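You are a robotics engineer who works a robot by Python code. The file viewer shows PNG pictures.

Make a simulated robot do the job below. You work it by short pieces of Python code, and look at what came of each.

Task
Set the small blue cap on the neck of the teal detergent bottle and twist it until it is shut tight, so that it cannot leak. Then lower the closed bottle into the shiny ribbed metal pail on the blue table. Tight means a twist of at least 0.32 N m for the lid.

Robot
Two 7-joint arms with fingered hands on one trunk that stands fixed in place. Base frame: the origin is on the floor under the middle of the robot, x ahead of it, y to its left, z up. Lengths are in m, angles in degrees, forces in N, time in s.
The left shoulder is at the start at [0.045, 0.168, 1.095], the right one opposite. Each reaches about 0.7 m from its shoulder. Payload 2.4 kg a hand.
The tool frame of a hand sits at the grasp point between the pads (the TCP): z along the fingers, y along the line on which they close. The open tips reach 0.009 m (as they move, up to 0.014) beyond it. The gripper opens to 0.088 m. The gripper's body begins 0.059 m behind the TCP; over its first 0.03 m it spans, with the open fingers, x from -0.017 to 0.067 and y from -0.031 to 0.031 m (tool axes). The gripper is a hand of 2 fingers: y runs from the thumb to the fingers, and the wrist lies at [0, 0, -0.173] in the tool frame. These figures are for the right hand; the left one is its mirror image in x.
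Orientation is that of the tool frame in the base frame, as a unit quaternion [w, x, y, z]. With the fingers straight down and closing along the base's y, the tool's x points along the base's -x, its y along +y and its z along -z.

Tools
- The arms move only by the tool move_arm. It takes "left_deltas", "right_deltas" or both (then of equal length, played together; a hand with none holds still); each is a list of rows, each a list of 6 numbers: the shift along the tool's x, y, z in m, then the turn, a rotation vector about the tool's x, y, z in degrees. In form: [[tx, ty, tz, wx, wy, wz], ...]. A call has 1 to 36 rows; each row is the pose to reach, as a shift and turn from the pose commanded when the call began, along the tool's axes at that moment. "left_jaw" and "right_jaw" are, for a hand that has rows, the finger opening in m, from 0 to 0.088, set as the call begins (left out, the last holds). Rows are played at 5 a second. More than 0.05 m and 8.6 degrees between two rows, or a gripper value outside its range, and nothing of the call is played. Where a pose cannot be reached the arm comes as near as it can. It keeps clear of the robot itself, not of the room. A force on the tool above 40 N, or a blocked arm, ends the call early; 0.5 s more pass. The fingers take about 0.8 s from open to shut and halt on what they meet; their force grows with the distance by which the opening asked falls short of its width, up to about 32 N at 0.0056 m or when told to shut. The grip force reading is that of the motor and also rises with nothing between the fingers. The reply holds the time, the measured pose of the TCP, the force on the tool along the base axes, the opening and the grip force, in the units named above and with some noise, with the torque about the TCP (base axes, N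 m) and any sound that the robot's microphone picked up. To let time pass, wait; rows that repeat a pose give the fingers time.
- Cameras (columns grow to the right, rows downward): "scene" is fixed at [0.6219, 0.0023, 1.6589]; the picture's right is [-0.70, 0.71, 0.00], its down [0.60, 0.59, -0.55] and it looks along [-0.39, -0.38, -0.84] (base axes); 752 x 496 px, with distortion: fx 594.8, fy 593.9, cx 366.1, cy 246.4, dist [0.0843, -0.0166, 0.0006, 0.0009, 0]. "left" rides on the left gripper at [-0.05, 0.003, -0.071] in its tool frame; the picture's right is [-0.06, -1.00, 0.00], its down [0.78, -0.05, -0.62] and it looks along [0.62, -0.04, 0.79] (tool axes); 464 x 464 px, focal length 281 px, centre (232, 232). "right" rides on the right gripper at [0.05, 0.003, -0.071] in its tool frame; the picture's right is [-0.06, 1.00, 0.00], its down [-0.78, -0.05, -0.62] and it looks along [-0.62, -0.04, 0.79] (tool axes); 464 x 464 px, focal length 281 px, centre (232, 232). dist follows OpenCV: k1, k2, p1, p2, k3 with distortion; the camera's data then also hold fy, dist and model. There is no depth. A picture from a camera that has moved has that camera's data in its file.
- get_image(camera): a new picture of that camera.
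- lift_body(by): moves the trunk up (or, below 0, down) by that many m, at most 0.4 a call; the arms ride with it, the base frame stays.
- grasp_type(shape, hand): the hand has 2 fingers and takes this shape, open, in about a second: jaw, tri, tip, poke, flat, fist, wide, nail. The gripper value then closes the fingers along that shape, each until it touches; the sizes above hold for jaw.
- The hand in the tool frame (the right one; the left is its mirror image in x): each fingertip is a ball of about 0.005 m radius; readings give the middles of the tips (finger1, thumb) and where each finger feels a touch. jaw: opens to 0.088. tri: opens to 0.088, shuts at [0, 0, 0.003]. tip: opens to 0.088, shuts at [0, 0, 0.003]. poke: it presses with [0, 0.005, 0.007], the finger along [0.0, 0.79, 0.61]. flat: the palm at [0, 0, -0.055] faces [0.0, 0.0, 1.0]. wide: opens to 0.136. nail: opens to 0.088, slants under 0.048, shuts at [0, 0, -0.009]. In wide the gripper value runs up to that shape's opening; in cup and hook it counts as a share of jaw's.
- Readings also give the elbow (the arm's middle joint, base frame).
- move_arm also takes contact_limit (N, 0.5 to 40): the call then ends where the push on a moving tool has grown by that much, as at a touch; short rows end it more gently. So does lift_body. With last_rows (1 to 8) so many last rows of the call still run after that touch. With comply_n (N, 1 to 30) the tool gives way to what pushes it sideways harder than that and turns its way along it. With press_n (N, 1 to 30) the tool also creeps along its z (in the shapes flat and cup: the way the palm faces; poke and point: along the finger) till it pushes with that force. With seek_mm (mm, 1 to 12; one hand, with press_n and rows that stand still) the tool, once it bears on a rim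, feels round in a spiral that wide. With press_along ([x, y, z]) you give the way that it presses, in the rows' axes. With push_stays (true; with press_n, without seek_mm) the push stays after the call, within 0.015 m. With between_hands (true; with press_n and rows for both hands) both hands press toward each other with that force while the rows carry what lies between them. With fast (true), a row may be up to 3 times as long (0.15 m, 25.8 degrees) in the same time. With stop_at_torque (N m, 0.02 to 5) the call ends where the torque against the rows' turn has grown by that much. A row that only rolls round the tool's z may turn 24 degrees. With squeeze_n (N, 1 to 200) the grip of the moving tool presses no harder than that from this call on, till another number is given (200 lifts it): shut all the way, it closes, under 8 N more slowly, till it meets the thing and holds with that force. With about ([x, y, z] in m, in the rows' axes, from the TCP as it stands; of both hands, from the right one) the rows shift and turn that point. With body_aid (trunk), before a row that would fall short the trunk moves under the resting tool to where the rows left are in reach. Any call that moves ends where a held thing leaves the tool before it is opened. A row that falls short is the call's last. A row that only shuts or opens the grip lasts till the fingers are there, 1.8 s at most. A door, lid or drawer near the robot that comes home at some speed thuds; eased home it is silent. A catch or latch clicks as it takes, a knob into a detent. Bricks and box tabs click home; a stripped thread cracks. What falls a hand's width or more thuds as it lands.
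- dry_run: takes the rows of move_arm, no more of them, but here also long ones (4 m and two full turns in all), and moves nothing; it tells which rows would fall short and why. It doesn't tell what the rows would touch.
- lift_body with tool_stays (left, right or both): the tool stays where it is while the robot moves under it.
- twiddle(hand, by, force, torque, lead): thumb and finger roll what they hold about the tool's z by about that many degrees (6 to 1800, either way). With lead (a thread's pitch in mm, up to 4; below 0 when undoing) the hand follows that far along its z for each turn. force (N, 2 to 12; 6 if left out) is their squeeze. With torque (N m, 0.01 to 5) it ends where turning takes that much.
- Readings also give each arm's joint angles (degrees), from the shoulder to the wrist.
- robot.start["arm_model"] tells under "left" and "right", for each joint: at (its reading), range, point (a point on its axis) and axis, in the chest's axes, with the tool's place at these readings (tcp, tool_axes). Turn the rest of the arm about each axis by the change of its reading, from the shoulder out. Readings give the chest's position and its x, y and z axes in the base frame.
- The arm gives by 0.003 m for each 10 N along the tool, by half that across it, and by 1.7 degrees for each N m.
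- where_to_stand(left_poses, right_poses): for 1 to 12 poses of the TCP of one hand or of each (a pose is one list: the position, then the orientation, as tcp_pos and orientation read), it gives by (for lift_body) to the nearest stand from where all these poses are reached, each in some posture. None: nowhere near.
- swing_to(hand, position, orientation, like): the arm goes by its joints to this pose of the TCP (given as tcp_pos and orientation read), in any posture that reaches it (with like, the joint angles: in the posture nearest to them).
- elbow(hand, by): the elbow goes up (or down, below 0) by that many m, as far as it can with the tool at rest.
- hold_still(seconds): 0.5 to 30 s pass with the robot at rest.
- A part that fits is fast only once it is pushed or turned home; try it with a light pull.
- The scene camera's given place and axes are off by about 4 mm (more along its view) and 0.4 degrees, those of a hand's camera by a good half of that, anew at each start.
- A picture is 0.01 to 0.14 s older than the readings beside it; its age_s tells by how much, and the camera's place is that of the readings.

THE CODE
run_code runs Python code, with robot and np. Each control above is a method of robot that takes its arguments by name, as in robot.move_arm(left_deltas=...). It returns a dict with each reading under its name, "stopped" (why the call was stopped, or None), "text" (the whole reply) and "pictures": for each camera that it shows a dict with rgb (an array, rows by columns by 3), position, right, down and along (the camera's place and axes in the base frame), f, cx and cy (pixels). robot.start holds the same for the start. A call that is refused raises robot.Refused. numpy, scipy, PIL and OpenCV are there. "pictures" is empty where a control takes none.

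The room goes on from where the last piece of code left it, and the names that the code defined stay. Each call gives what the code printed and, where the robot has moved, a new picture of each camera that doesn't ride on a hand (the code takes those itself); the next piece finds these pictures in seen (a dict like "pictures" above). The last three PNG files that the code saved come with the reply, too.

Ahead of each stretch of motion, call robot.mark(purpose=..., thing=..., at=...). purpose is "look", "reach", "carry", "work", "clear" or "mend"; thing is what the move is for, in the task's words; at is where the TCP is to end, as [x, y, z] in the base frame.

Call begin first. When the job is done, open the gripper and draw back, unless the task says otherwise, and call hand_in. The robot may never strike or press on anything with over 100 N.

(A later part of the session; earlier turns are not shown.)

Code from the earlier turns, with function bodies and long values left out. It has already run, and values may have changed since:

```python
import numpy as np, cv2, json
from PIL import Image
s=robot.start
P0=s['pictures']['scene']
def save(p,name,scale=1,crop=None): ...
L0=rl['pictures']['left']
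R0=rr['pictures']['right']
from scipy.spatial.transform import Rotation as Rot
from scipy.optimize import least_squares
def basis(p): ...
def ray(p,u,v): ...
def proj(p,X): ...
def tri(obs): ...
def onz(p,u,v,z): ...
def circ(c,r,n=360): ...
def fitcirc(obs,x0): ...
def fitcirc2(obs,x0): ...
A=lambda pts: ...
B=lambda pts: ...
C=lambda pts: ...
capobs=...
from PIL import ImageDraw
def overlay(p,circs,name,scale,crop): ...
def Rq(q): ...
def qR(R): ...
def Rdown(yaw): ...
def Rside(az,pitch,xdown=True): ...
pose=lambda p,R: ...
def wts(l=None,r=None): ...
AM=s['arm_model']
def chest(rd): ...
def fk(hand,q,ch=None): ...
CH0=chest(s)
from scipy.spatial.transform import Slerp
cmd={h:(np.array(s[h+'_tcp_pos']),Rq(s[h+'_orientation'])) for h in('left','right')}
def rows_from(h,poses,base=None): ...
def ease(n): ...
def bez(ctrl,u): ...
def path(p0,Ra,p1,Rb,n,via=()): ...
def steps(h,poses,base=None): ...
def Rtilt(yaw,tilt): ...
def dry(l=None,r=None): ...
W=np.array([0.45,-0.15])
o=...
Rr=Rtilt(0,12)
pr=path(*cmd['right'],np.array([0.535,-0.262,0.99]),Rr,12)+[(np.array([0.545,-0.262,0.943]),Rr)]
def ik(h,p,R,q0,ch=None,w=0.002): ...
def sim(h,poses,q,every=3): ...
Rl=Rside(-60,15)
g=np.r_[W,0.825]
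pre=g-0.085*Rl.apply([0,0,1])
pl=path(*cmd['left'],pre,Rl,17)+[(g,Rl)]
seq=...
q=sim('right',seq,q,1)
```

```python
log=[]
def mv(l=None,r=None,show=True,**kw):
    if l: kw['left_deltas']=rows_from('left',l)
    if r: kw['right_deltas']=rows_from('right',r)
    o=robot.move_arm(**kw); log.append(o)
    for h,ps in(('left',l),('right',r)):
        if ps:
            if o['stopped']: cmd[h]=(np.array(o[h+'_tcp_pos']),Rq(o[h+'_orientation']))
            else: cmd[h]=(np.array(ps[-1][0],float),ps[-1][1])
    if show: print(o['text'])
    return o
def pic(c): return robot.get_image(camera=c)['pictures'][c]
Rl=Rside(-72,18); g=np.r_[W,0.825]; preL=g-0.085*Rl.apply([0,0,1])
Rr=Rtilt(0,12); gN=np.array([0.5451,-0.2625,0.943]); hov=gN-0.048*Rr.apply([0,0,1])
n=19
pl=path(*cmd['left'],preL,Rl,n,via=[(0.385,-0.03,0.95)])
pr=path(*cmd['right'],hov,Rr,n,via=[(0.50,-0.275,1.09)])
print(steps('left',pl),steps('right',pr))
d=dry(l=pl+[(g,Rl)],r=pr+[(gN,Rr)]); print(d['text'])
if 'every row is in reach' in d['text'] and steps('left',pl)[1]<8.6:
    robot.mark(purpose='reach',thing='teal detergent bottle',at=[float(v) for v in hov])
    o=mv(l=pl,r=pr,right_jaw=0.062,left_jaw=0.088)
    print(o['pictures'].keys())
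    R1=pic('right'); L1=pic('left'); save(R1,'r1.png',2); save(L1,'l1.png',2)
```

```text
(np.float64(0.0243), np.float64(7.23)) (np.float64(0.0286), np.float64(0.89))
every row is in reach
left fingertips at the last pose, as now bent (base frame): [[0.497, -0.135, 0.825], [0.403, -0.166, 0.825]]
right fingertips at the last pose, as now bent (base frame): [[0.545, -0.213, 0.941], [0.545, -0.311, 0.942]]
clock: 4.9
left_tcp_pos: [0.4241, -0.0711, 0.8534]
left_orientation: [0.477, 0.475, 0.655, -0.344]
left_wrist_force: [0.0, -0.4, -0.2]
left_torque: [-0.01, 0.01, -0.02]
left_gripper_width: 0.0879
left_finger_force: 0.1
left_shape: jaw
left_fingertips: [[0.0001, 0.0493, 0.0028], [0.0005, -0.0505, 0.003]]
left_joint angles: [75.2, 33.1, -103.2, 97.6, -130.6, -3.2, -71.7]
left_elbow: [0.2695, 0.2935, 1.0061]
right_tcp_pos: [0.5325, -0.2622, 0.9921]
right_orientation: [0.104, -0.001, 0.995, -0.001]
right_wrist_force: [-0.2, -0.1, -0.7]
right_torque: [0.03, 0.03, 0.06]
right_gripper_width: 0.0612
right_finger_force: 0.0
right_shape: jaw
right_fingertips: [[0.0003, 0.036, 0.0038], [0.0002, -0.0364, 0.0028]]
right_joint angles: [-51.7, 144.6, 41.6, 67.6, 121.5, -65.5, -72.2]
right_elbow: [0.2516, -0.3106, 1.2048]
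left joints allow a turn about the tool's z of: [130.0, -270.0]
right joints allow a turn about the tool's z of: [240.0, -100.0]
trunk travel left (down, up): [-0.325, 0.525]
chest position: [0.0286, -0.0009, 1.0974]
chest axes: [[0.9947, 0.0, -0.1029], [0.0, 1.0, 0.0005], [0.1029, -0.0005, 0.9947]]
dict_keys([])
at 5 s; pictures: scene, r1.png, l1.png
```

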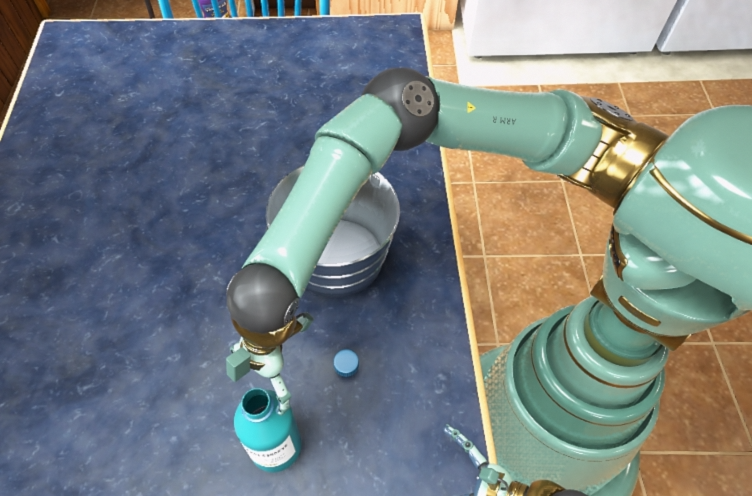

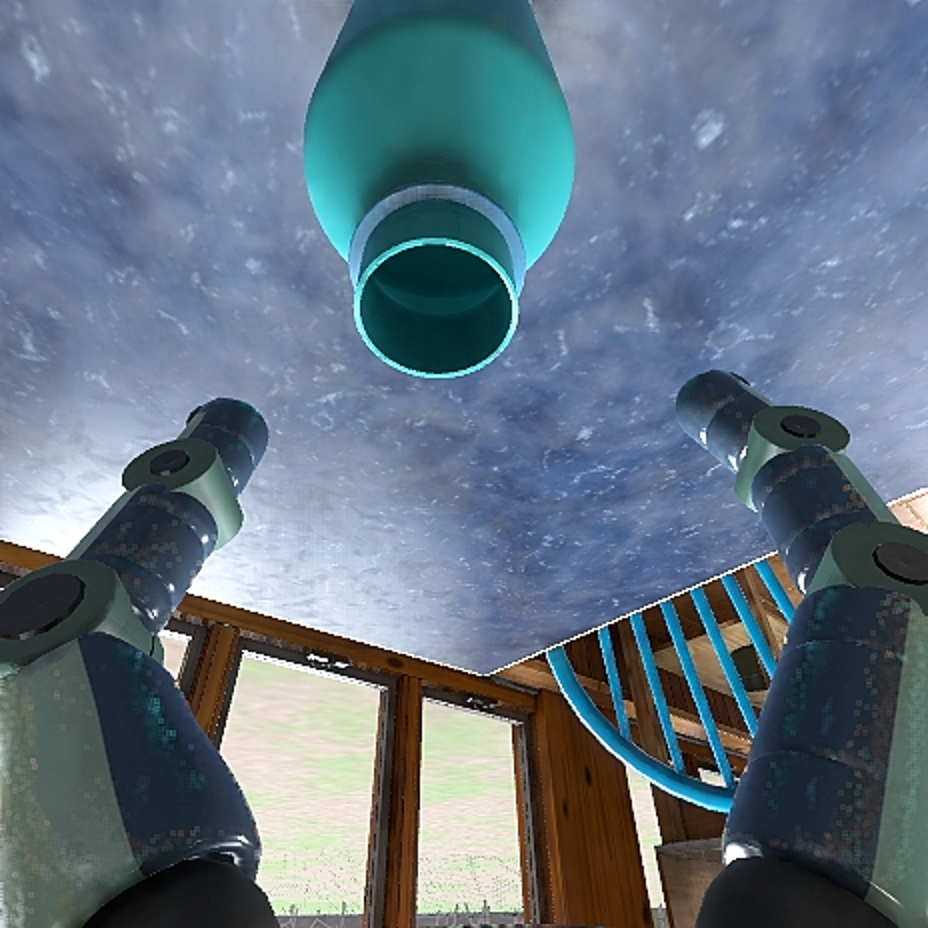

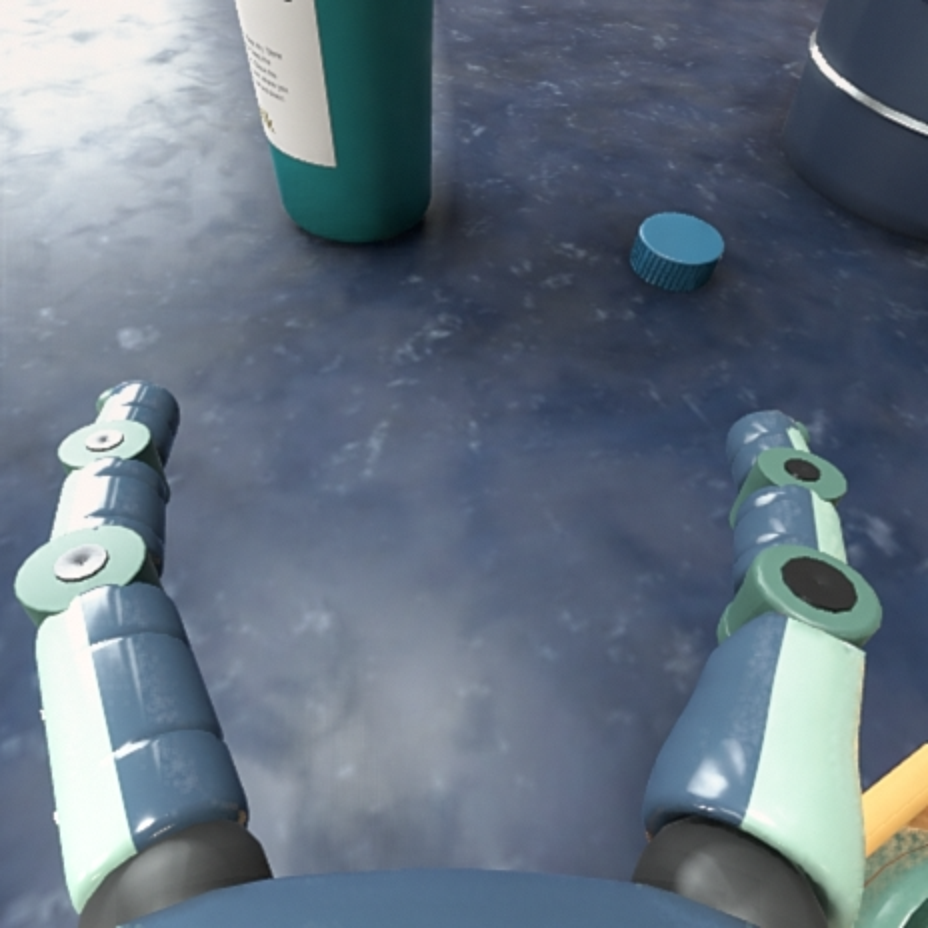

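```python
for p in (R1,L1): print({k:v for k,v in p.items() if k!='rgb'})
save(R1,'a.png',8,(160,80,280,200)); save(L1,'b.png',14,(305,95,375,155)); save(R0,'c.png',20,(325,260,370,300))
```

```text
{'position': array([ 0.4699, -0.2588,  1.0526]), 'right': array([0.0585, 0.9983, 0.0093]), 'down': array([ 0.6393, -0.0447,  0.7676]), 'along': array([ 0.7667, -0.0389, -0.6409]), 'f': 281.4, 'cx': 232.0, 'cy': 232.0, 'age_s': 0.036}
{'position': array([ 0.4112, -0.02  ,  0.9212]), 'right': array([-0.942 , -0.3307,  0.0569]), 'down': array([-0.3052,  0.7737, -0.5551]), 'along': array([ 0.1396, -0.5403, -0.8298]), 'f': 281.4, 'cx': 232.0, 'cy': 232.0, 'age_s': 0.019}
at 5 s; pictures: a.png, b.png, c.png
```

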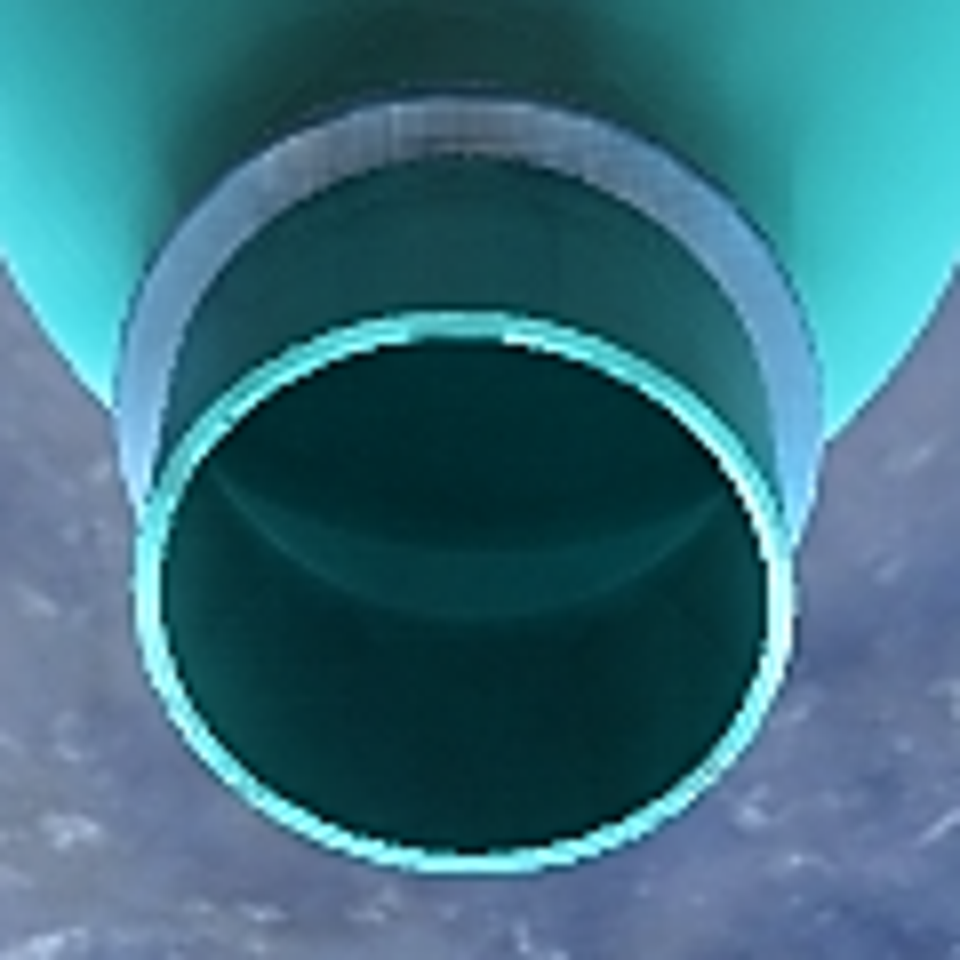

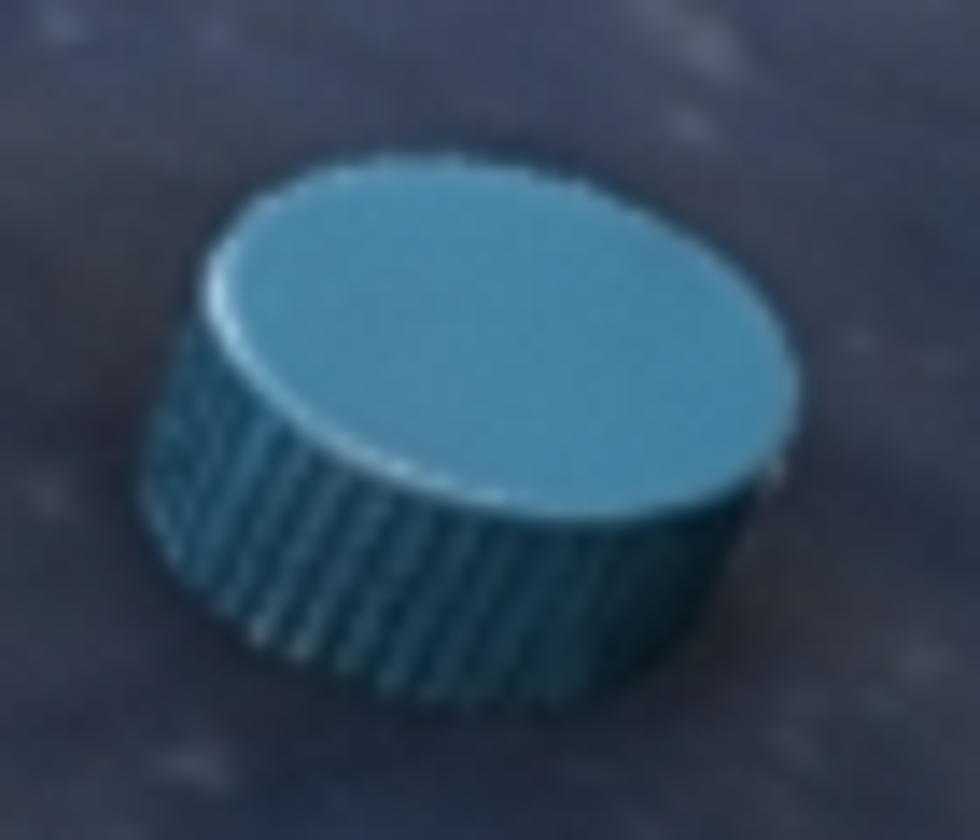

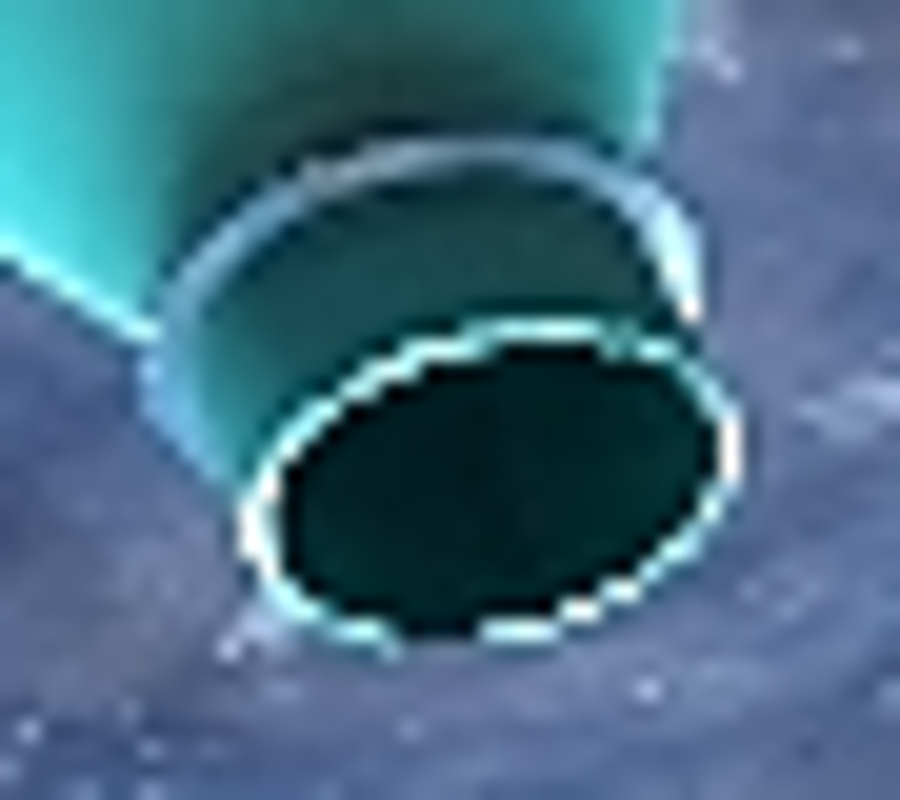

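```python
cv=lambda pts,sc,o:np.array(pts,float)/sc+o
nR1=(R1,cv([(148,580),(180,465),(290,368),(460,325),(620,365),(740,470),(781,600),(740,735),(620,832),(460,864),(300,820),(185,710)],8,(160,80)))
nR0=(R0,cv([(258,525),(300,435),(400,368),(540,328),(660,348),(730,440),(700,535),(610,598),(510,632),(370,635),(290,600)],20,(325,260)))
nS=(P0,A([(157,440),(258,341),(346,420),(245,521),(188,369),(318,491),(321,362),(182,498)]))
def fixz(o,z,x0):
    r=least_squares(lambda x:[np.linalg.norm(onz(o[0],*pt,z)[:2]-x[:2])-x[2] for pt in o[1]],x0); return r.x,round(float(np.sqrt(np.mean(r.fun**2))),5)
print(fitcirc2([nR1,nR0,nS],[0.545,-0.262,0.95,0.016]))
print(fitcirc2([nR1,nS],[0.545,-0.262,0.95,0.016]))
print(fitcirc2([nR1,nR0],[0.545,-0.262,0.95,0.016]))
for z in (0.946,0.949,0.952): print(z,[fixz(o,z,[0.545,-0.262,0.016]) for o in (nR1,nR0,nS)])
ringR1=(R1,cv([(118,400),(150,270),(270,145),(460,95),(650,145),(780,275),(822,420)],8,(160,80)))
nb=(R1,cv([(175,370),(240,240),(350,175),(460,157),(590,183),(700,265),(765,380)],8,(160,80)))
for z in (0.93,0.933,0.936): print(z,fixz(ringR1,z,[0.545,-0.262,0.02]),fixz(nb,z,[0.545,-0.262,0.017]))
cL1=(L1,cv([(203,290),(260,200),(420,155),(590,185),(740,275),(800,385),(750,480),(590,522),(420,490),(270,410)],14,(305,95)))
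cb=(L1,cv([(138,490),(180,580),(290,660),(420,705),(540,712),(640,680)],14,(305,95)))
print(fitcirc2(capobs+[cL1],[0.384,-0.28,0.76,0.02]))
for z in (0.76,0.762,0.764,0.766): print(z,[fixz(o,z,[0.384,-0.28,0.02])[0] for o in capobs+[cL1]])
for z in (0.742,0.745,0.748): print(z,fixz(cb,z,[0.384,-0.28,0.02]))
```

```text
(array([ 0.5435, -0.2648,  0.952 ,  0.0168]), np.float64(0.002573722667335673))
(array([ 0.5446, -0.2663,  0.9459,  0.0172]), np.float64(0.002199153540587565))
(array([ 0.5371, -0.2677,  0.9586,  0.016 ]), np.float64(0.0007282925453201941))
0.946 [(array([ 0.5452, -0.2684,  0.0177]), 6e-05), (array([ 0.5527, -0.2611,  0.0171]), 0.00024), (array([ 0.5437, -0.2625,  0.0161]), 0.00024)]
0.949 [(array([ 0.5431, -0.2681,  0.0172]), 6e-05), (array([ 0.5491, -0.2628,  0.0169]), 0.00024), (array([ 0.544 , -0.2614,  0.016 ]), 0.00024)]
0.952 [(array([ 0.5409, -0.2678,  0.0167]), 6e-05), (array([ 0.5456, -0.2645,  0.0167]), 0.00024), (array([ 0.5444, -0.2602,  0.016 ]), 0.00024)]
0.93 (array([ 0.5443, -0.2683,  0.0211]), 4e-05) (array([ 0.5445, -0.2685,  0.0181]), 0.00011)
0.933 (array([ 0.5424, -0.2681,  0.0206]), 3e-05) (array([ 0.5427, -0.2682,  0.0177]), 0.00011)
0.936 (array([ 0.5406, -0.2679,  0.0201]), 3e-05) (array([ 0.5409, -0.268 ,  0.0172]), 0.00011)
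(array([ 0.3835, -0.2794,  0.7662,  0.0199]), np.float64(0.0009673130638832925))
0.76 [array([ 0.3814, -0.2794,  0.0198]), array([ 0.3848, -0.279 ,  0.0203]), array([ 0.3833, -0.282 ,  0.0201]), array([ 0.3831, -0.2904,  0.0209])]
0.762 [array([ 0.3819, -0.2788,  0.0198]), array([ 0.3841, -0.2796,  0.0202]), array([ 0.3834, -0.281 ,  0.02  ]), array([ 0.3835, -0.287 ,  0.0206])]
0.764 [array([ 0.3825, -0.2782,  0.0197]), array([ 0.3835, -0.2802,  0.0201]), array([ 0.3835, -0.2801,  0.0199]), array([ 0.3838, -0.2837,  0.0204])]
0.766 [array([ 0.383 , -0.2776,  0.0197]), array([ 0.3828, -0.2808,  0.02  ]), array([ 0.3836, -0.2791,  0.0199]), array([ 0.3842, -0.2803,  0.0201])]
0.742 (array([ 0.3827, -0.2936,  0.0211]), 0.00012)
0.745 (array([ 0.3832, -0.289 ,  0.0207]), 0.00011)
0.748 (array([ 0.3836, -0.2844,  0.0204]), 0.00011)
at 5 s; pictures: none, as the robot has not moved
```

```python
from scipy.ndimage import gaussian_filter
def ortho(p,z,x0=0.15,x1=0.95,y0=-0.75,y1=0.05,res=0.001):
    xs=np.arange(x0,x1,res); ys=np.arange(y0,y1,res)
    X,Y=np.meshgrid(xs,ys)
    Pw=np.stack([X.ravel(),Y.ravel(),np.full(X.size,z)],1)
    uv=proj(p,Pw); dep=(Pw-p['position'])@np.array(p['along'])
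    uv[dep<0.02]=-100
    uv=uv.reshape(*X.shape,2).astype(np.float32)-0.5
    im=cv2.remap(p['rgb'],uv[...,0],uv[...,1],cv2.INTER_CUBIC)
    return im
ims=[ortho(p,0.75) for p in (P0,R0,R1,L0,L1)]
Image.fromarray(np.vstack([np.hstack(ims[:3]),np.hstack(ims[3:]+[ims[0]*0])])).resize((1800,1200)).save('a.png')
```

```text
at 5 s; pictures: a.png
```

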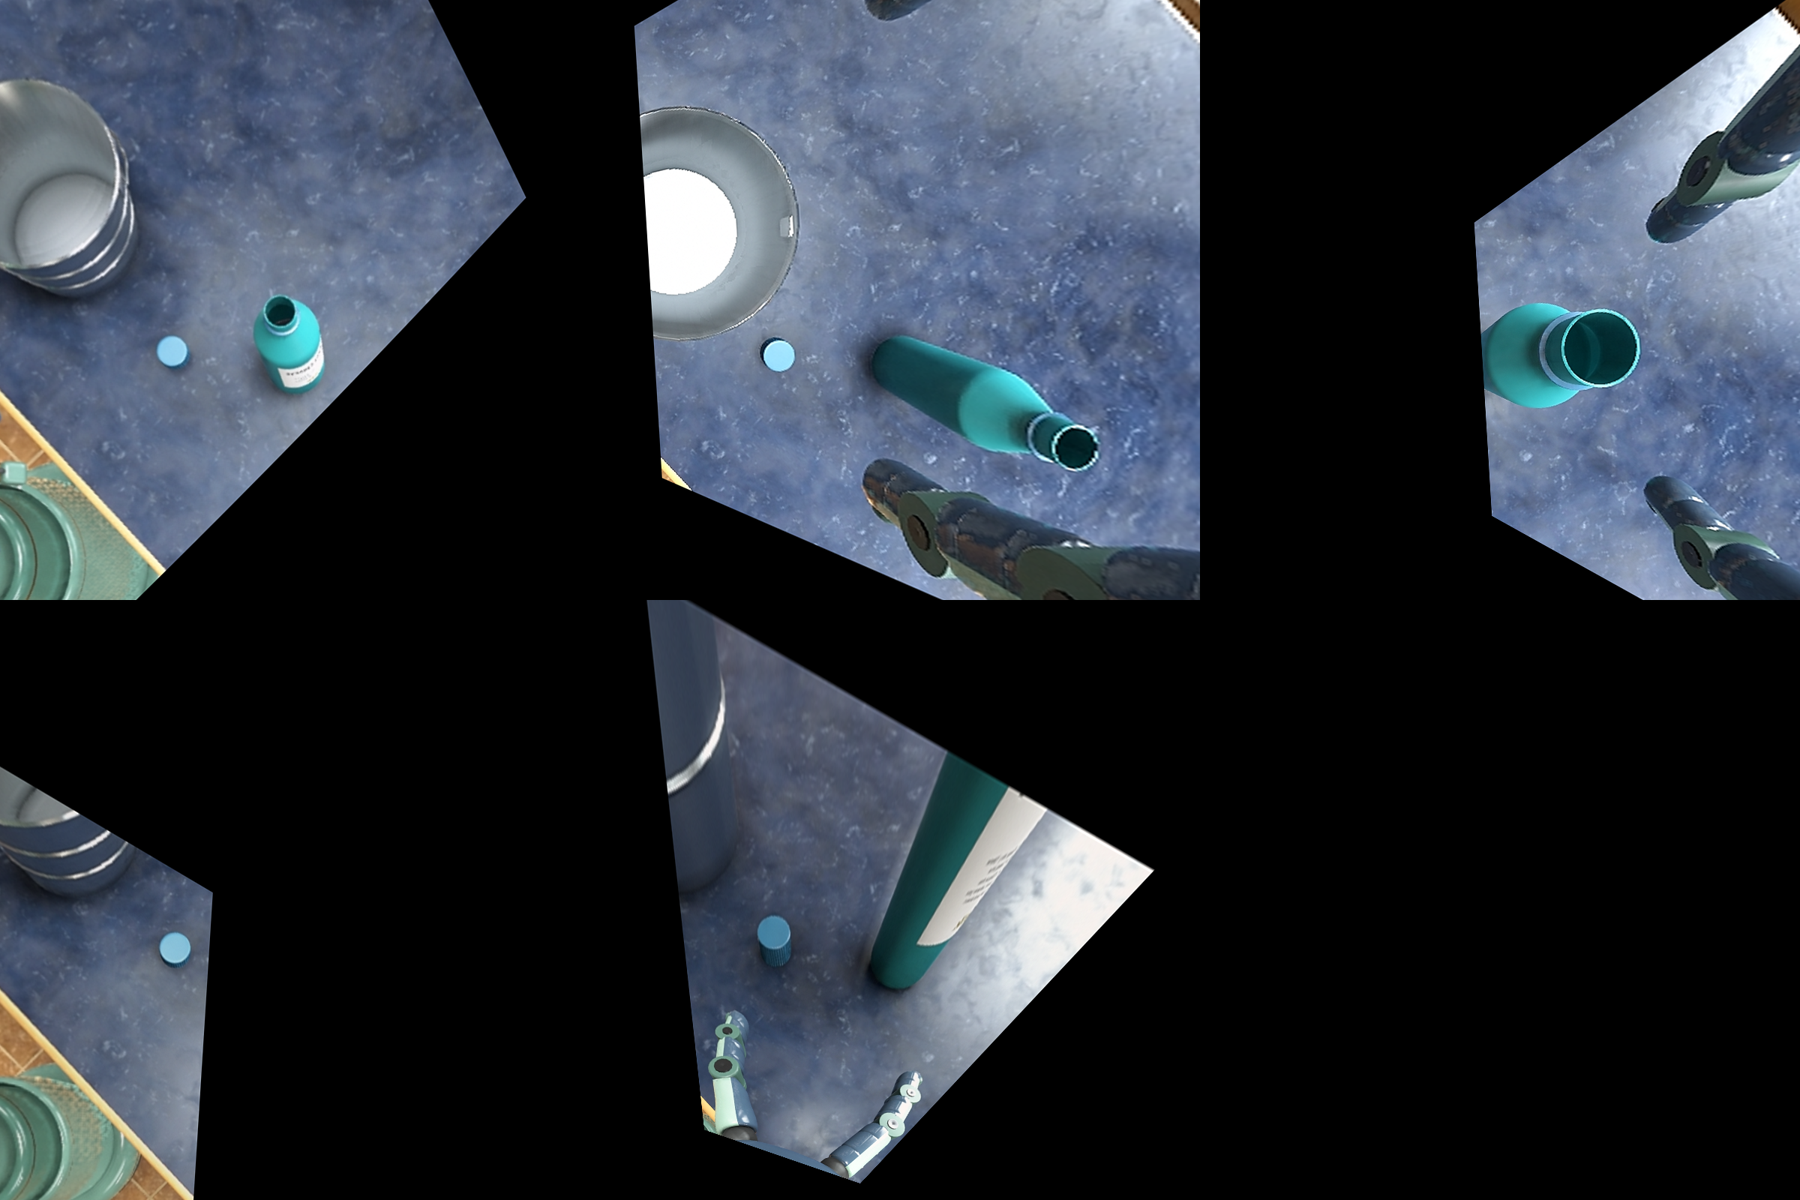

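```python
def hp(im):
    g=im.astype(np.float32).mean(2); return gaussian_filter(g,1.2)-gaussian_filter(g,7)
def match(pa,pb,z=0.75,half=25,sr=14,step=30,thr=0.7):
    ia,ib=ortho(pa,z),ortho(pb,z); a,b=hp(ia),hp(ib); out=[]
    def ok(im,i,j,h):
        w=im[i-h:i+h+1,j-h:j+h+1].astype(int)
        return (w.sum(2)>40).all() and ((w[...,2]>=w[...,1]-3)&(w[...,1]-w[...,0]<55)).mean()>0.995
    for i in range(half+sr,800-half-sr,step):
        for j in range(half+sr,800-half-sr,step):
            if not(ok(ia,i,j,half+6) and ok(ib,i,j,half+6)): continue
            X=np.array([0.15+j*.001,-0.75+i*.001,z])
            if np.linalg.norm(X[:2]-[0.25,-0.44])<0.19 or np.linalg.norm(X[:2]-[0.384,-0.28])<0.06: continue
            m=cv2.matchTemplate(b[i-half-sr:i+half+sr+1,j-half-sr:j+half+sr+1],a[i-half:i+half+1,j-half:j+half+1],cv2.TM_CCOEFF_NORMED)
            _,mx,_,(x,y)=cv2.minMaxLoc(m)
            if mx<thr or x in(0,2*sr) or y in(0,2*sr): continue
            dx=x-sr+0.5*(m[y,x-1]-m[y,x+1])/(m[y,x-1]-2*mx+m[y,x+1]); dy=y-sr+0.5*(m[y-1,x]-m[y+1,x])/(m[y-1,x]-2*mx+m[y+1,x])
            out.append((proj(pa,X)[0],proj(pb,X+[dx*.001,dy*.001,0])[0],(dx,dy)))
    return out
views={'S':P0,'R0':R0,'R1':R1,'L0':L0,'L1':L1}
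M={}
for a,b in [('S','R0'),('S','R1'),('S','L0'),('S','L1'),('R0','R1'),('R0','L0'),('R0','L1'),('L0','L1'),('R1','L1')]:
    m=match(views[a],views[b]); 
    if m: M[a,b]=m; print(a,b,len(m),np.median([x[2] for x in m],0),np.std([x[2] for x in m],0))
def adj(p,d,e=None):
    q=dict(p); Bm=basis(p); 
    U,_,Vt=np.linalg.svd(Bm); Bm=U@Vt
    pos=np.array(p['position'])+d[:3]@Bm; Bn=Rot.from_rotvec(d[3:6]).as_matrix().T@Bm
    if e is not None: pos=pos+e[:3]; Bn=Bn@Rot.from_rotvec(e[3:]).as_matrix().T
    q['position']=pos; q['right'],q['down'],q['along']=Bn; return q
def onzN(p,uv,z):
    uv=np.asarray(uv,float)
    if 'dist' in p:
        K=np.array([[p['f'],0,p['cx']],[0,p['fy'],p['cy']],[0,0,1]]); xy=cv2.undistortPoints(uv[:,None],K,np.array(p['dist'],float))[:,0]
    else: xy=(uv-[p['cx'],p['cy']])/p['f']
    d=np.c_[xy,np.ones(len(xy))]@basis(p); return p['position']+d*((z-p['position'][2])/d[:,2])[:,None]
circs={'neck':([0.542,-0.266,0.954,0.0165],[('R1',nR1[1]),('R0',nR0[1]),('S',nS[1])]),
       'cap':([0.3835,-0.28,0.766,0.02],[('S',capobs[0][1]),('R0',capobs[1][1]),('L0',capobs[2][1]),('L1',cL1[1])])}
def bundle(circs):
    hv=[k for k in views if k[0]!='S']; cn=list(circs)
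    def unpack(x):
        mt={'S':x[1:7],'R':x[7:13],'L':x[13:19]}
        V={k:adj(v,mt[k[0]],x[19+6*hv.index(k):25+6*hv.index(k)] if k in hv else None) for k,v in views.items()}
        o=19+6*len(hv); return V,mt,{c:x[o+4*i:o+4*i+4] for i,c in enumerate(cn)}
    MM={k:(np.array([x[0] for x in m]),np.array([x[1] for x in m])) for k,m in M.items()}
    def res(x):
        V,mt,cc=unpack(x); r=[]
        for (a,b),(ua,ub) in MM.items():
            r.append(((onzN(V[a],ua,x[0])-onzN(V[b],ub,x[0]))[:,:2]/0.0007).ravel())
        for c in cn:
            for k,pts in circs[c][1]:
                X=onzN(V[k],pts,cc[c][2]); dist=np.linalg.norm(cc[c][:3]-V[k]['position'])
                r.append((np.linalg.norm(X[:,:2]-cc[c][:2],axis=1)-cc[c][3])/(0.5*dist/V[k]['f']))
        r.append(mt['S']/np.r_[.003,.003,.005,np.radians([.3]*3)])
        for h in 'RL': r.append(mt[h]/np.r_[.0015,.0015,.0025,np.radians([.2]*3)])
        r.append((x[19:19+6*len(hv)].reshape(-1,6)/np.r_[[.0006]*3,np.radians([.12]*3)]).ravel())
        return np.concatenate(r)
    x0=np.r_[0.75,np.zeros(18+6*len(hv)),np.concatenate([circs[c][0] for c in cn])]
    r=least_squares(res,x0,loss='soft_l1',x_scale=0.001,f_scale=1.5)
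    V,mt,cc=unpack(r.x); sd=np.sqrt(np.diag(np.linalg.inv(r.jac.T@r.jac)))
    print('table',r.x[0].round(4),sd[0].round(4),'rms',np.sqrt(np.mean(r.fun**2)).round(2))
    for k,v in mt.items(): print(k,v[:3]*1000,np.degrees(v[3:]))
    for i,k in enumerate(hv): e=r.x[19+6*i:25+6*i]; print(k,e[:3]*1000,np.degrees(e[3:]))
    for i,c in enumerate(cn): print(c,cc[c],sd[19+6*len(hv)+4*i:][:4])
    return V,mt,cc,r.x[0]
V,MT,CC,ZT=bundle(circs)
```

```text
S R0 162 [ 1.4942 -9.2052] [2.9745 3.6887]
S R1 13 [ -1.1669 -12.3827] [0.9997 0.8151]
S L0 17 [ 1.2474 -1.2299] [0.1919 0.3612]
S L1 45 [ 1.2622 -5.8223] [0.287  1.9767]
R0 R1 64 [-6.2003 -4.2292] [0.1633 0.7518]
R0 L0 14 [ 1.5862 -0.1825] [0.6107 0.5714]
R0 L1 54 [-0.2087  0.1894] [0.8352 1.2013]
R1 L1 1 [2.8695 2.0777] [0. 0.]
table 0.7508 0.0015 rms 0.33
S [-2.2487 -1.8301 -0.9429] [0.0168 0.09   0.3365]
R [ 1.0921 -1.0133  7.5371] [0.1122 0.1791 0.1759]
L [-0.2591 -0.7104 -1.5463] [-0.2115  0.0883  0.1279]
R0 [ 0.2399 -0.6104 -0.213 ] [0.0215 0.1183 0.034 ]
R1 [-0.2131  0.9749 -0.0831] [ 0.0705 -0.0708 -0.0293]
L0 [-0.0494  0.0964  0.1001] [0.0156 0.0325 0.0027]
L1 [ 0.0036 -0.1626  0.1439] [ 0.0244  0.0135 -0.0776]
neck [ 0.544  -0.2652  0.9489  0.0162] [0.001  0.0012 0.0013 0.0001]
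cap [ 0.3829 -0.2804  0.7663  0.02  ] [0.001  0.0012 0.0014 0.0001]
at 5 s; pictures: none, as the robot has not moved
```

```python
def tipdraw(p,rd,h,name,sc=3,crop=(0,130,464,300)):
    im=Image.fromarray(p['rgb']).crop(crop); im=im.resize((im.width*sc,im.height*sc),Image.BICUBIC); d=ImageDraw.Draw(im)
    Rh=Rq(rd[h+'_orientation']); 
    for t in rd[h+'_fingertips']:
        X=np.array(rd[h+'_tcp_pos'])+Rh.apply(t); u=(proj(p,X)[0]-crop[:2])*sc; r=0.005*p['f']/((X-p['position'])@p['along'])*sc
        d.ellipse([u[0]-r,u[1]-r,u[0]+r,u[1]+r],outline='red'); d.ellipse([u[0]-2,u[1]-2,u[0]+2,u[1]+2],fill='red')
    return im
a=tipdraw(adj(R1,MT['R']),log[0],'right',''); b=tipdraw(adj(R0,MT['R']),s,'right',''); c=tipdraw(adj(L1,MT['L']),log[0],'left','')
Image.fromarray(np.vstack([np.array(x) for x in(a,b,c)])).save('a.png')
```

```text
at 5 s; pictures: a.png
```

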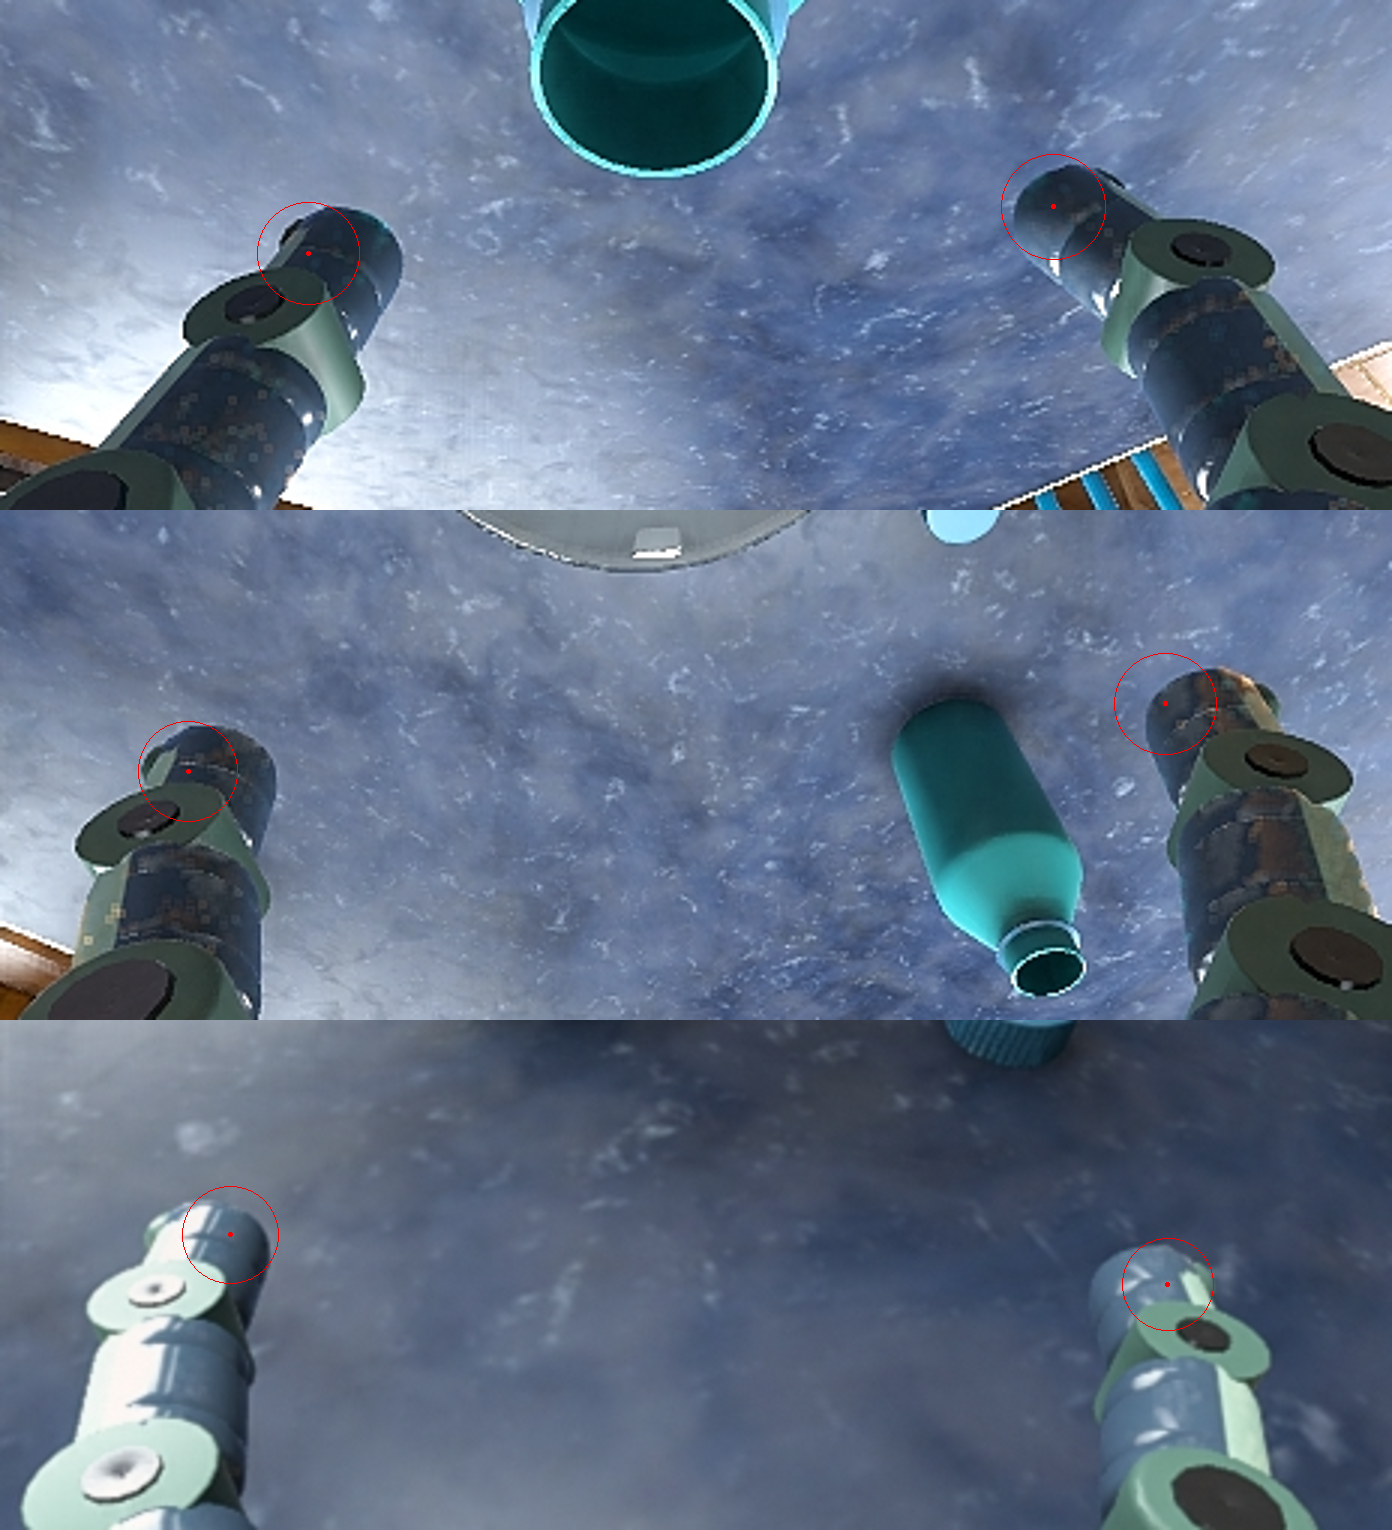

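```python
def rebase(o,hs=('left','right'),rot=False):
    for h in hs: cmd[h]=(np.array(o[h+'_tcp_pos']),Rq(o[h+'_orientation']) if rot else cmd[h][1])
rebase(log[0])
gN=np.array([0.5435,-0.2675,0.9425])
pr=path(*cmd['right'],gN,Rr,5,via=[(0.539,-0.2675,0.965)])
robot.mark(purpose='reach',thing='teal detergent bottle',at=[float(v) for v in gN])
o=mv(r=pr,right_jaw=0.052)
R2=pic('right'); save(R2,'r2.png',2); o2=o
```

```text
clock: 6.2
left_tcp_pos: [0.4242, -0.0711, 0.8534]
left_orientation: [0.477, 0.474, 0.655, -0.343]
left_wrist_force: [0.0, 0.0, 1.2]
left_torque: [0.0, 0.0, 0.02]
left_gripper_width: 0.0879
left_finger_force: 0.1
left_shape: jaw
left_fingertips: [[0.0001, 0.0493, 0.0028], [0.0005, -0.0505, 0.003]]
left_joint angles: [75.2, 33.2, -103.2, 97.6, -130.6, -3.2, -71.7]
left_elbow: [0.2695, 0.2935, 1.0061]
right_tcp_pos: [0.5456, -0.2671, 0.942]
right_orientation: [0.104, -0.001, 0.995, -0.001]
right_wrist_force: [0.6, -0.1, 0.5]
right_torque: [-0.02, 0.0, 0.01]
right_gripper_width: 0.0505
right_finger_force: 0.0
right_shape: jaw
right_fingertips: [[-0.0003, 0.0315, 0.003], [0.0002, -0.0318, 0.0028]]
right_joint angles: [-59.4, 145.5, 41.9, 63.7, 120.8, -60.3, -73.8]
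right_elbow: [0.2668, -0.3049, 1.1771]
right joints allow a turn about the tool's z of: [240.0, -100.0]
trunk travel left (down, up): [-0.325, 0.525]
chest position: [0.0288, -0.001, 1.0974]
chest axes: [[0.9947, 0.0, -0.1031], [0.0, 1.0, 0.0005], [0.1031, -0.0005, 0.9947]]
at 6 s; pictures: scene, r2.png
```

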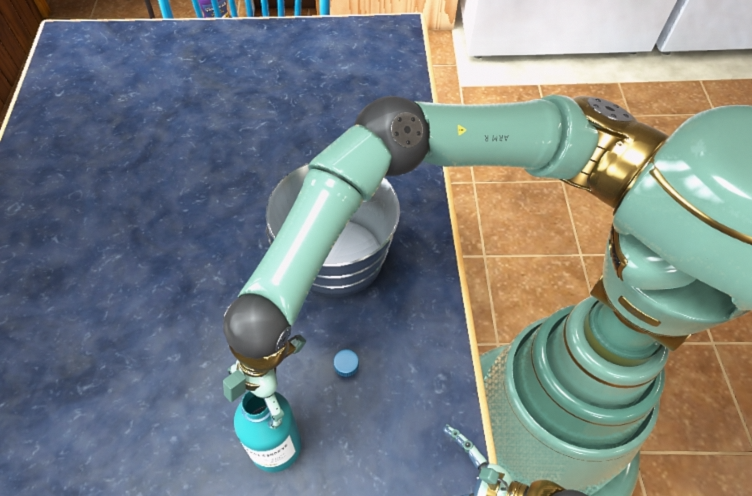

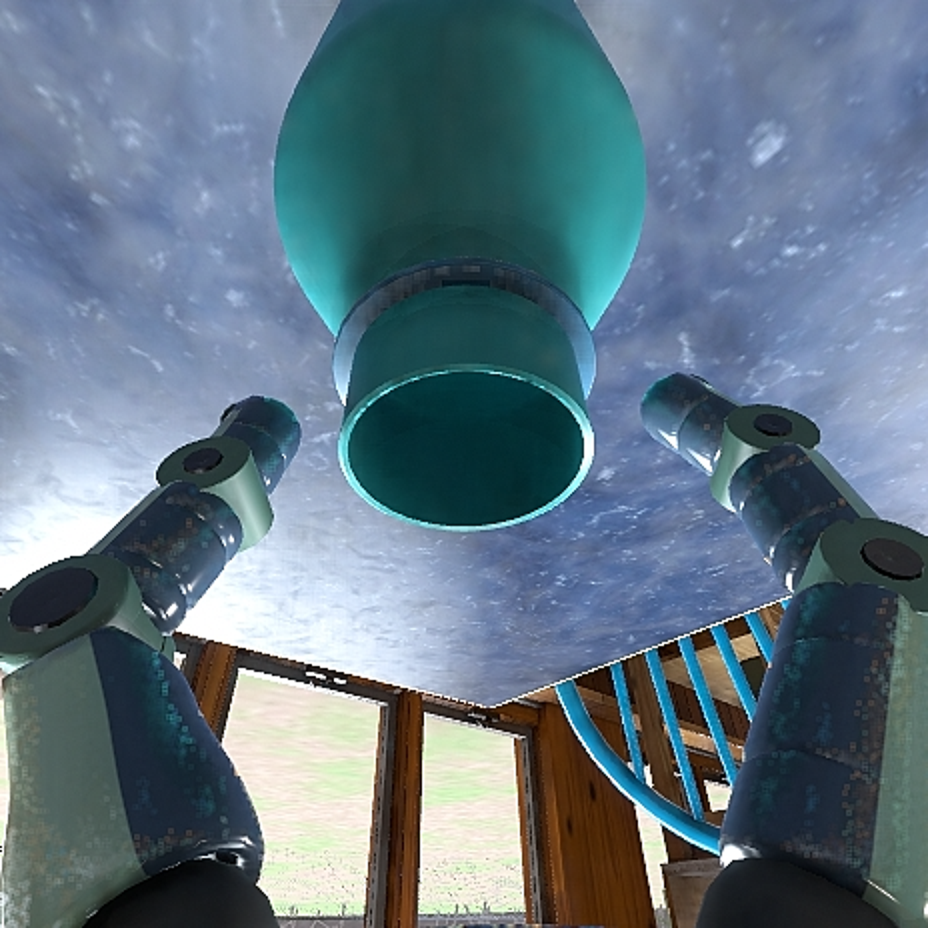

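```python
from scipy.ndimage import map_coordinates
def ridge(p,c,r,angs=None,span=4,ch=1):
    # bright rim ridge near a predicted circle
    g=gaussian_filter(p['rgb'][...,ch].astype(float),0.7); pts=[]
    for a in (np.radians(np.arange(0,360,10)) if angs is None else np.radians(angs)):
        e=np.array([np.cos(a),np.sin(a),0]); u=proj(p,np.array(c)+r*e)[0]; nn=proj(p,np.array(c)+(r+.001)*e)[0]-u; nn/=np.linalg.norm(nn)
        t=np.arange(-span,span+.01,.1); q=u+t[:,None]*nn
        v=map_coordinates(g,[q[:,1]-.5,q[:,0]-.5],order=3); i=np.argmax(v)
        if 0<i<len(t)-1: pts.append(q[i])
    return np.array(pts)
R2c=adj(R2,MT['R'])
man=np.array([(342,447),(375,390),(470,367),(555,390),(591,442),(560,500),(470,527),(385,505)])/2
x,e=fixz((R2c,man),0.949,[0.544,-0.266,0.016]); print(x,e)
nR2=ridge(R2c,[x[0],x[1],0.949],x[2]); print(len(nR2),fixz((R2c,nR2),0.949,x))
x,e=fixz((adj(R1,MT['R']),nR1[1]),0.949,[0.544,-0.266,0.016]); nR1b=ridge(adj(R1,MT['R']),[x[0],x[1],0.949],x[2]);print(x,fixz((adj(R1,MT['R']),nR1b),0.949,x))
views['R2']=R2
for a,b in [('R0','R2'),('R1','R2'),('S','R2')]:
    m=match(views[a],views[b])
    if m: M[a,b]=m; print(a,b,len(m))
circs['neck']=(circs['neck'][0],[('R1',nR1b[::2]),('R2',nR2[::2]),('R0',nR0[1]),('S',nS[1])])
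V,MT,CC,ZT=bundle(circs)
print(Rq(o2['right_orientation']).inv().apply(CC['neck'][:3]-o2['right_tcp_pos']))
```

```text
[ 0.5428 -0.2655  0.0158] 0.00028
36 (array([ 0.5434, -0.2658,  0.0158]), 0.00019)
[ 0.544  -0.2663  0.0162] (array([ 0.5441, -0.2664,  0.0163]), 0.00023)
R0 R2 22
R1 R2 37
S R2 6
table 0.7504 0.0014 rms 0.42
S [-2.8652 -1.9751 -1.7122] [0.0184 0.1239 0.3501]
R [ 1.1099 -1.0593  7.087 ] [0.1099 0.1784 0.1771]
L [-0.3917 -0.624  -1.5267] [-0.21    0.0955  0.1464]
R0 [ 0.1684 -1.0986 -0.4764] [0.0369 0.1056 0.0166]
R1 [ 0.1065  0.7546 -0.3998] [ 0.0708 -0.0917 -0.0517]
L0 [-0.016   0.1149  0.1353] [ 0.0164  0.0245 -0.0029]
L1 [ 0.0093 -0.1744  0.0916] [ 0.0299  0.0202 -0.0835]
R2 [-0.3166  0.2916  0.6044] [-0.0183  0.0232  0.0345]
neck [ 0.5444 -0.2655  0.9484  0.0163] [0.001  0.0012 0.0012 0.0001]
cap [ 0.3829 -0.2806  0.766   0.02  ] [0.001  0.0012 0.0014 0.0001]
[-0.0001  0.0015 -0.0066]
at 6 s; pictures: none, as the robot has not moved
```

```python
p,R=cmd['right']
o=mv(r=[(p+[-0.0015,0,0],R)],right_jaw=0.0,squeeze_n=25)
R3=pic('right'); save(R3,'r3.png',2); o3=o
```

```text
clock: 6.9
left_tcp_pos: [0.4242, -0.0711, 0.8534]
left_orientation: [0.477, 0.474, 0.655, -0.343]
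left_wrist_force: [-0.3, 0.0, 0.8]
left_torque: [-0.03, -0.02, -0.04]
left_gripper_width: 0.0879
left_finger_force: 0.1
left_shape: jaw
left_fingertips: [[0.0001, 0.0493, 0.0028], [0.0005, -0.0505, 0.003]]
left_joint angles: [75.2, 33.2, -103.2, 97.6, -130.6, -3.2, -71.7]
left_elbow: [0.2695, 0.2935, 1.0061]
right_tcp_pos: [0.5446, -0.2679, 0.9423]
right_orientation: [0.104, -0.001, 0.995, -0.001]
right_wrist_force: [-0.1, 0.3, -0.5]
right_torque: [-0.02, -0.02, 0.02]
right_gripper_width: 0.0389
right_finger_force: 0.1
right_shape: jaw
right_fingertips: [[-0.0001, 0.025, 0.0031], [-0.0001, -0.0247, 0.0032]]
right_joint angles: [-59.1, 145.1, 41.7, 64.4, 120.6, -60.1, -73.5]
right_elbow: [0.2617, -0.3042, 1.1777]
right joints allow a turn about the tool's z of: [240.0, -100.0]
trunk travel left (down, up): [-0.325, 0.525]
chest position: [0.0287, -0.001, 1.0974]
chest axes: [[0.9947, 0.0001, -0.103], [0.0, 1.0, 0.0006], [0.103, -0.0006, 0.9947]]
at 7 s; pictures: scene, r3.png
```

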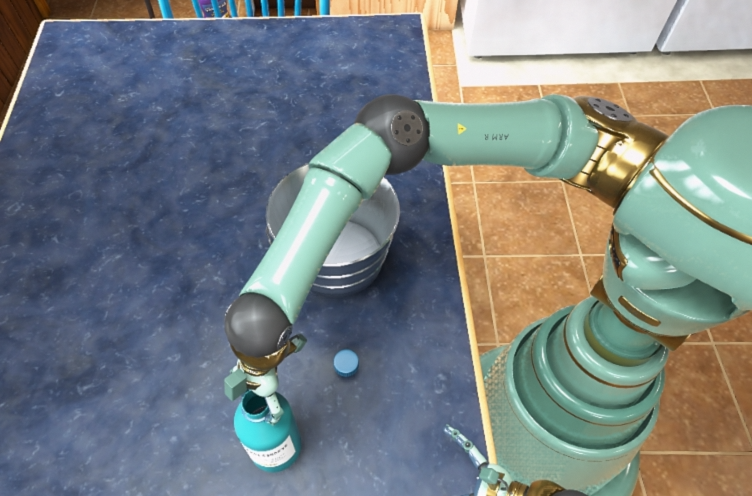

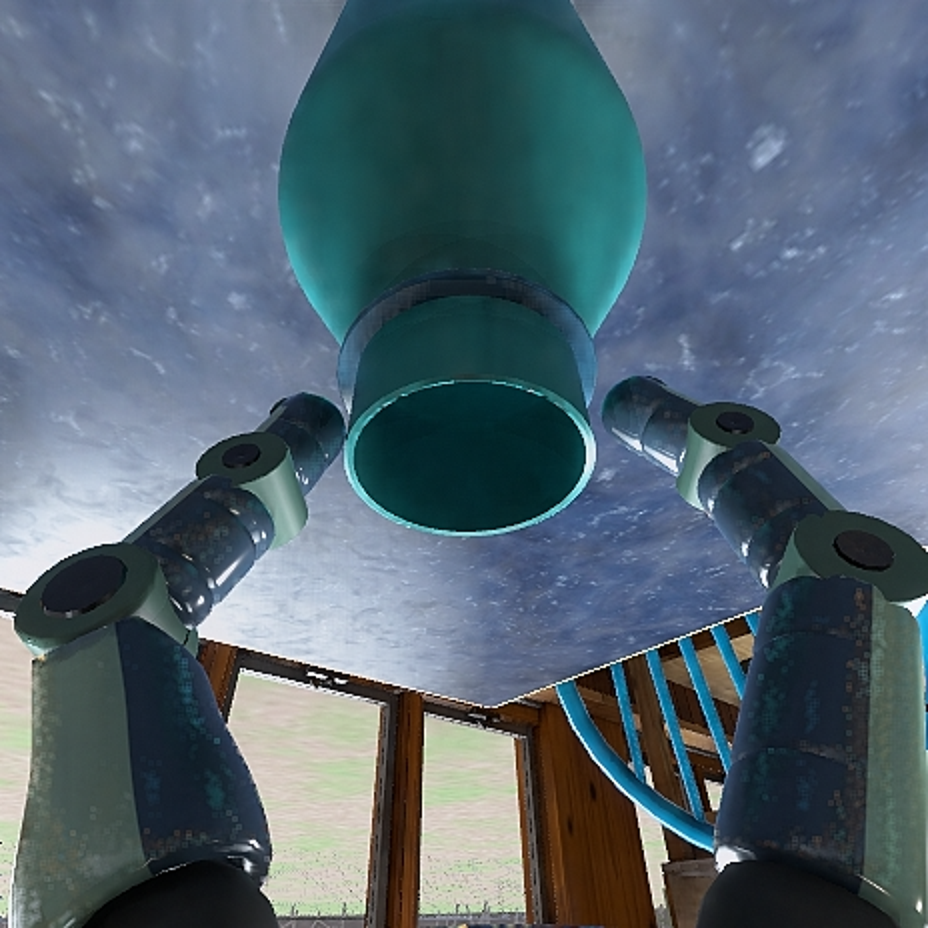

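```python
g_=robot.get_image(camera='right'); print(g_['text'],g_['taken'])
R3=g_['pictures']['right']; save(R3,'r3.png',2)
```

```text
taken
at 7 s; pictures: r3.png
```

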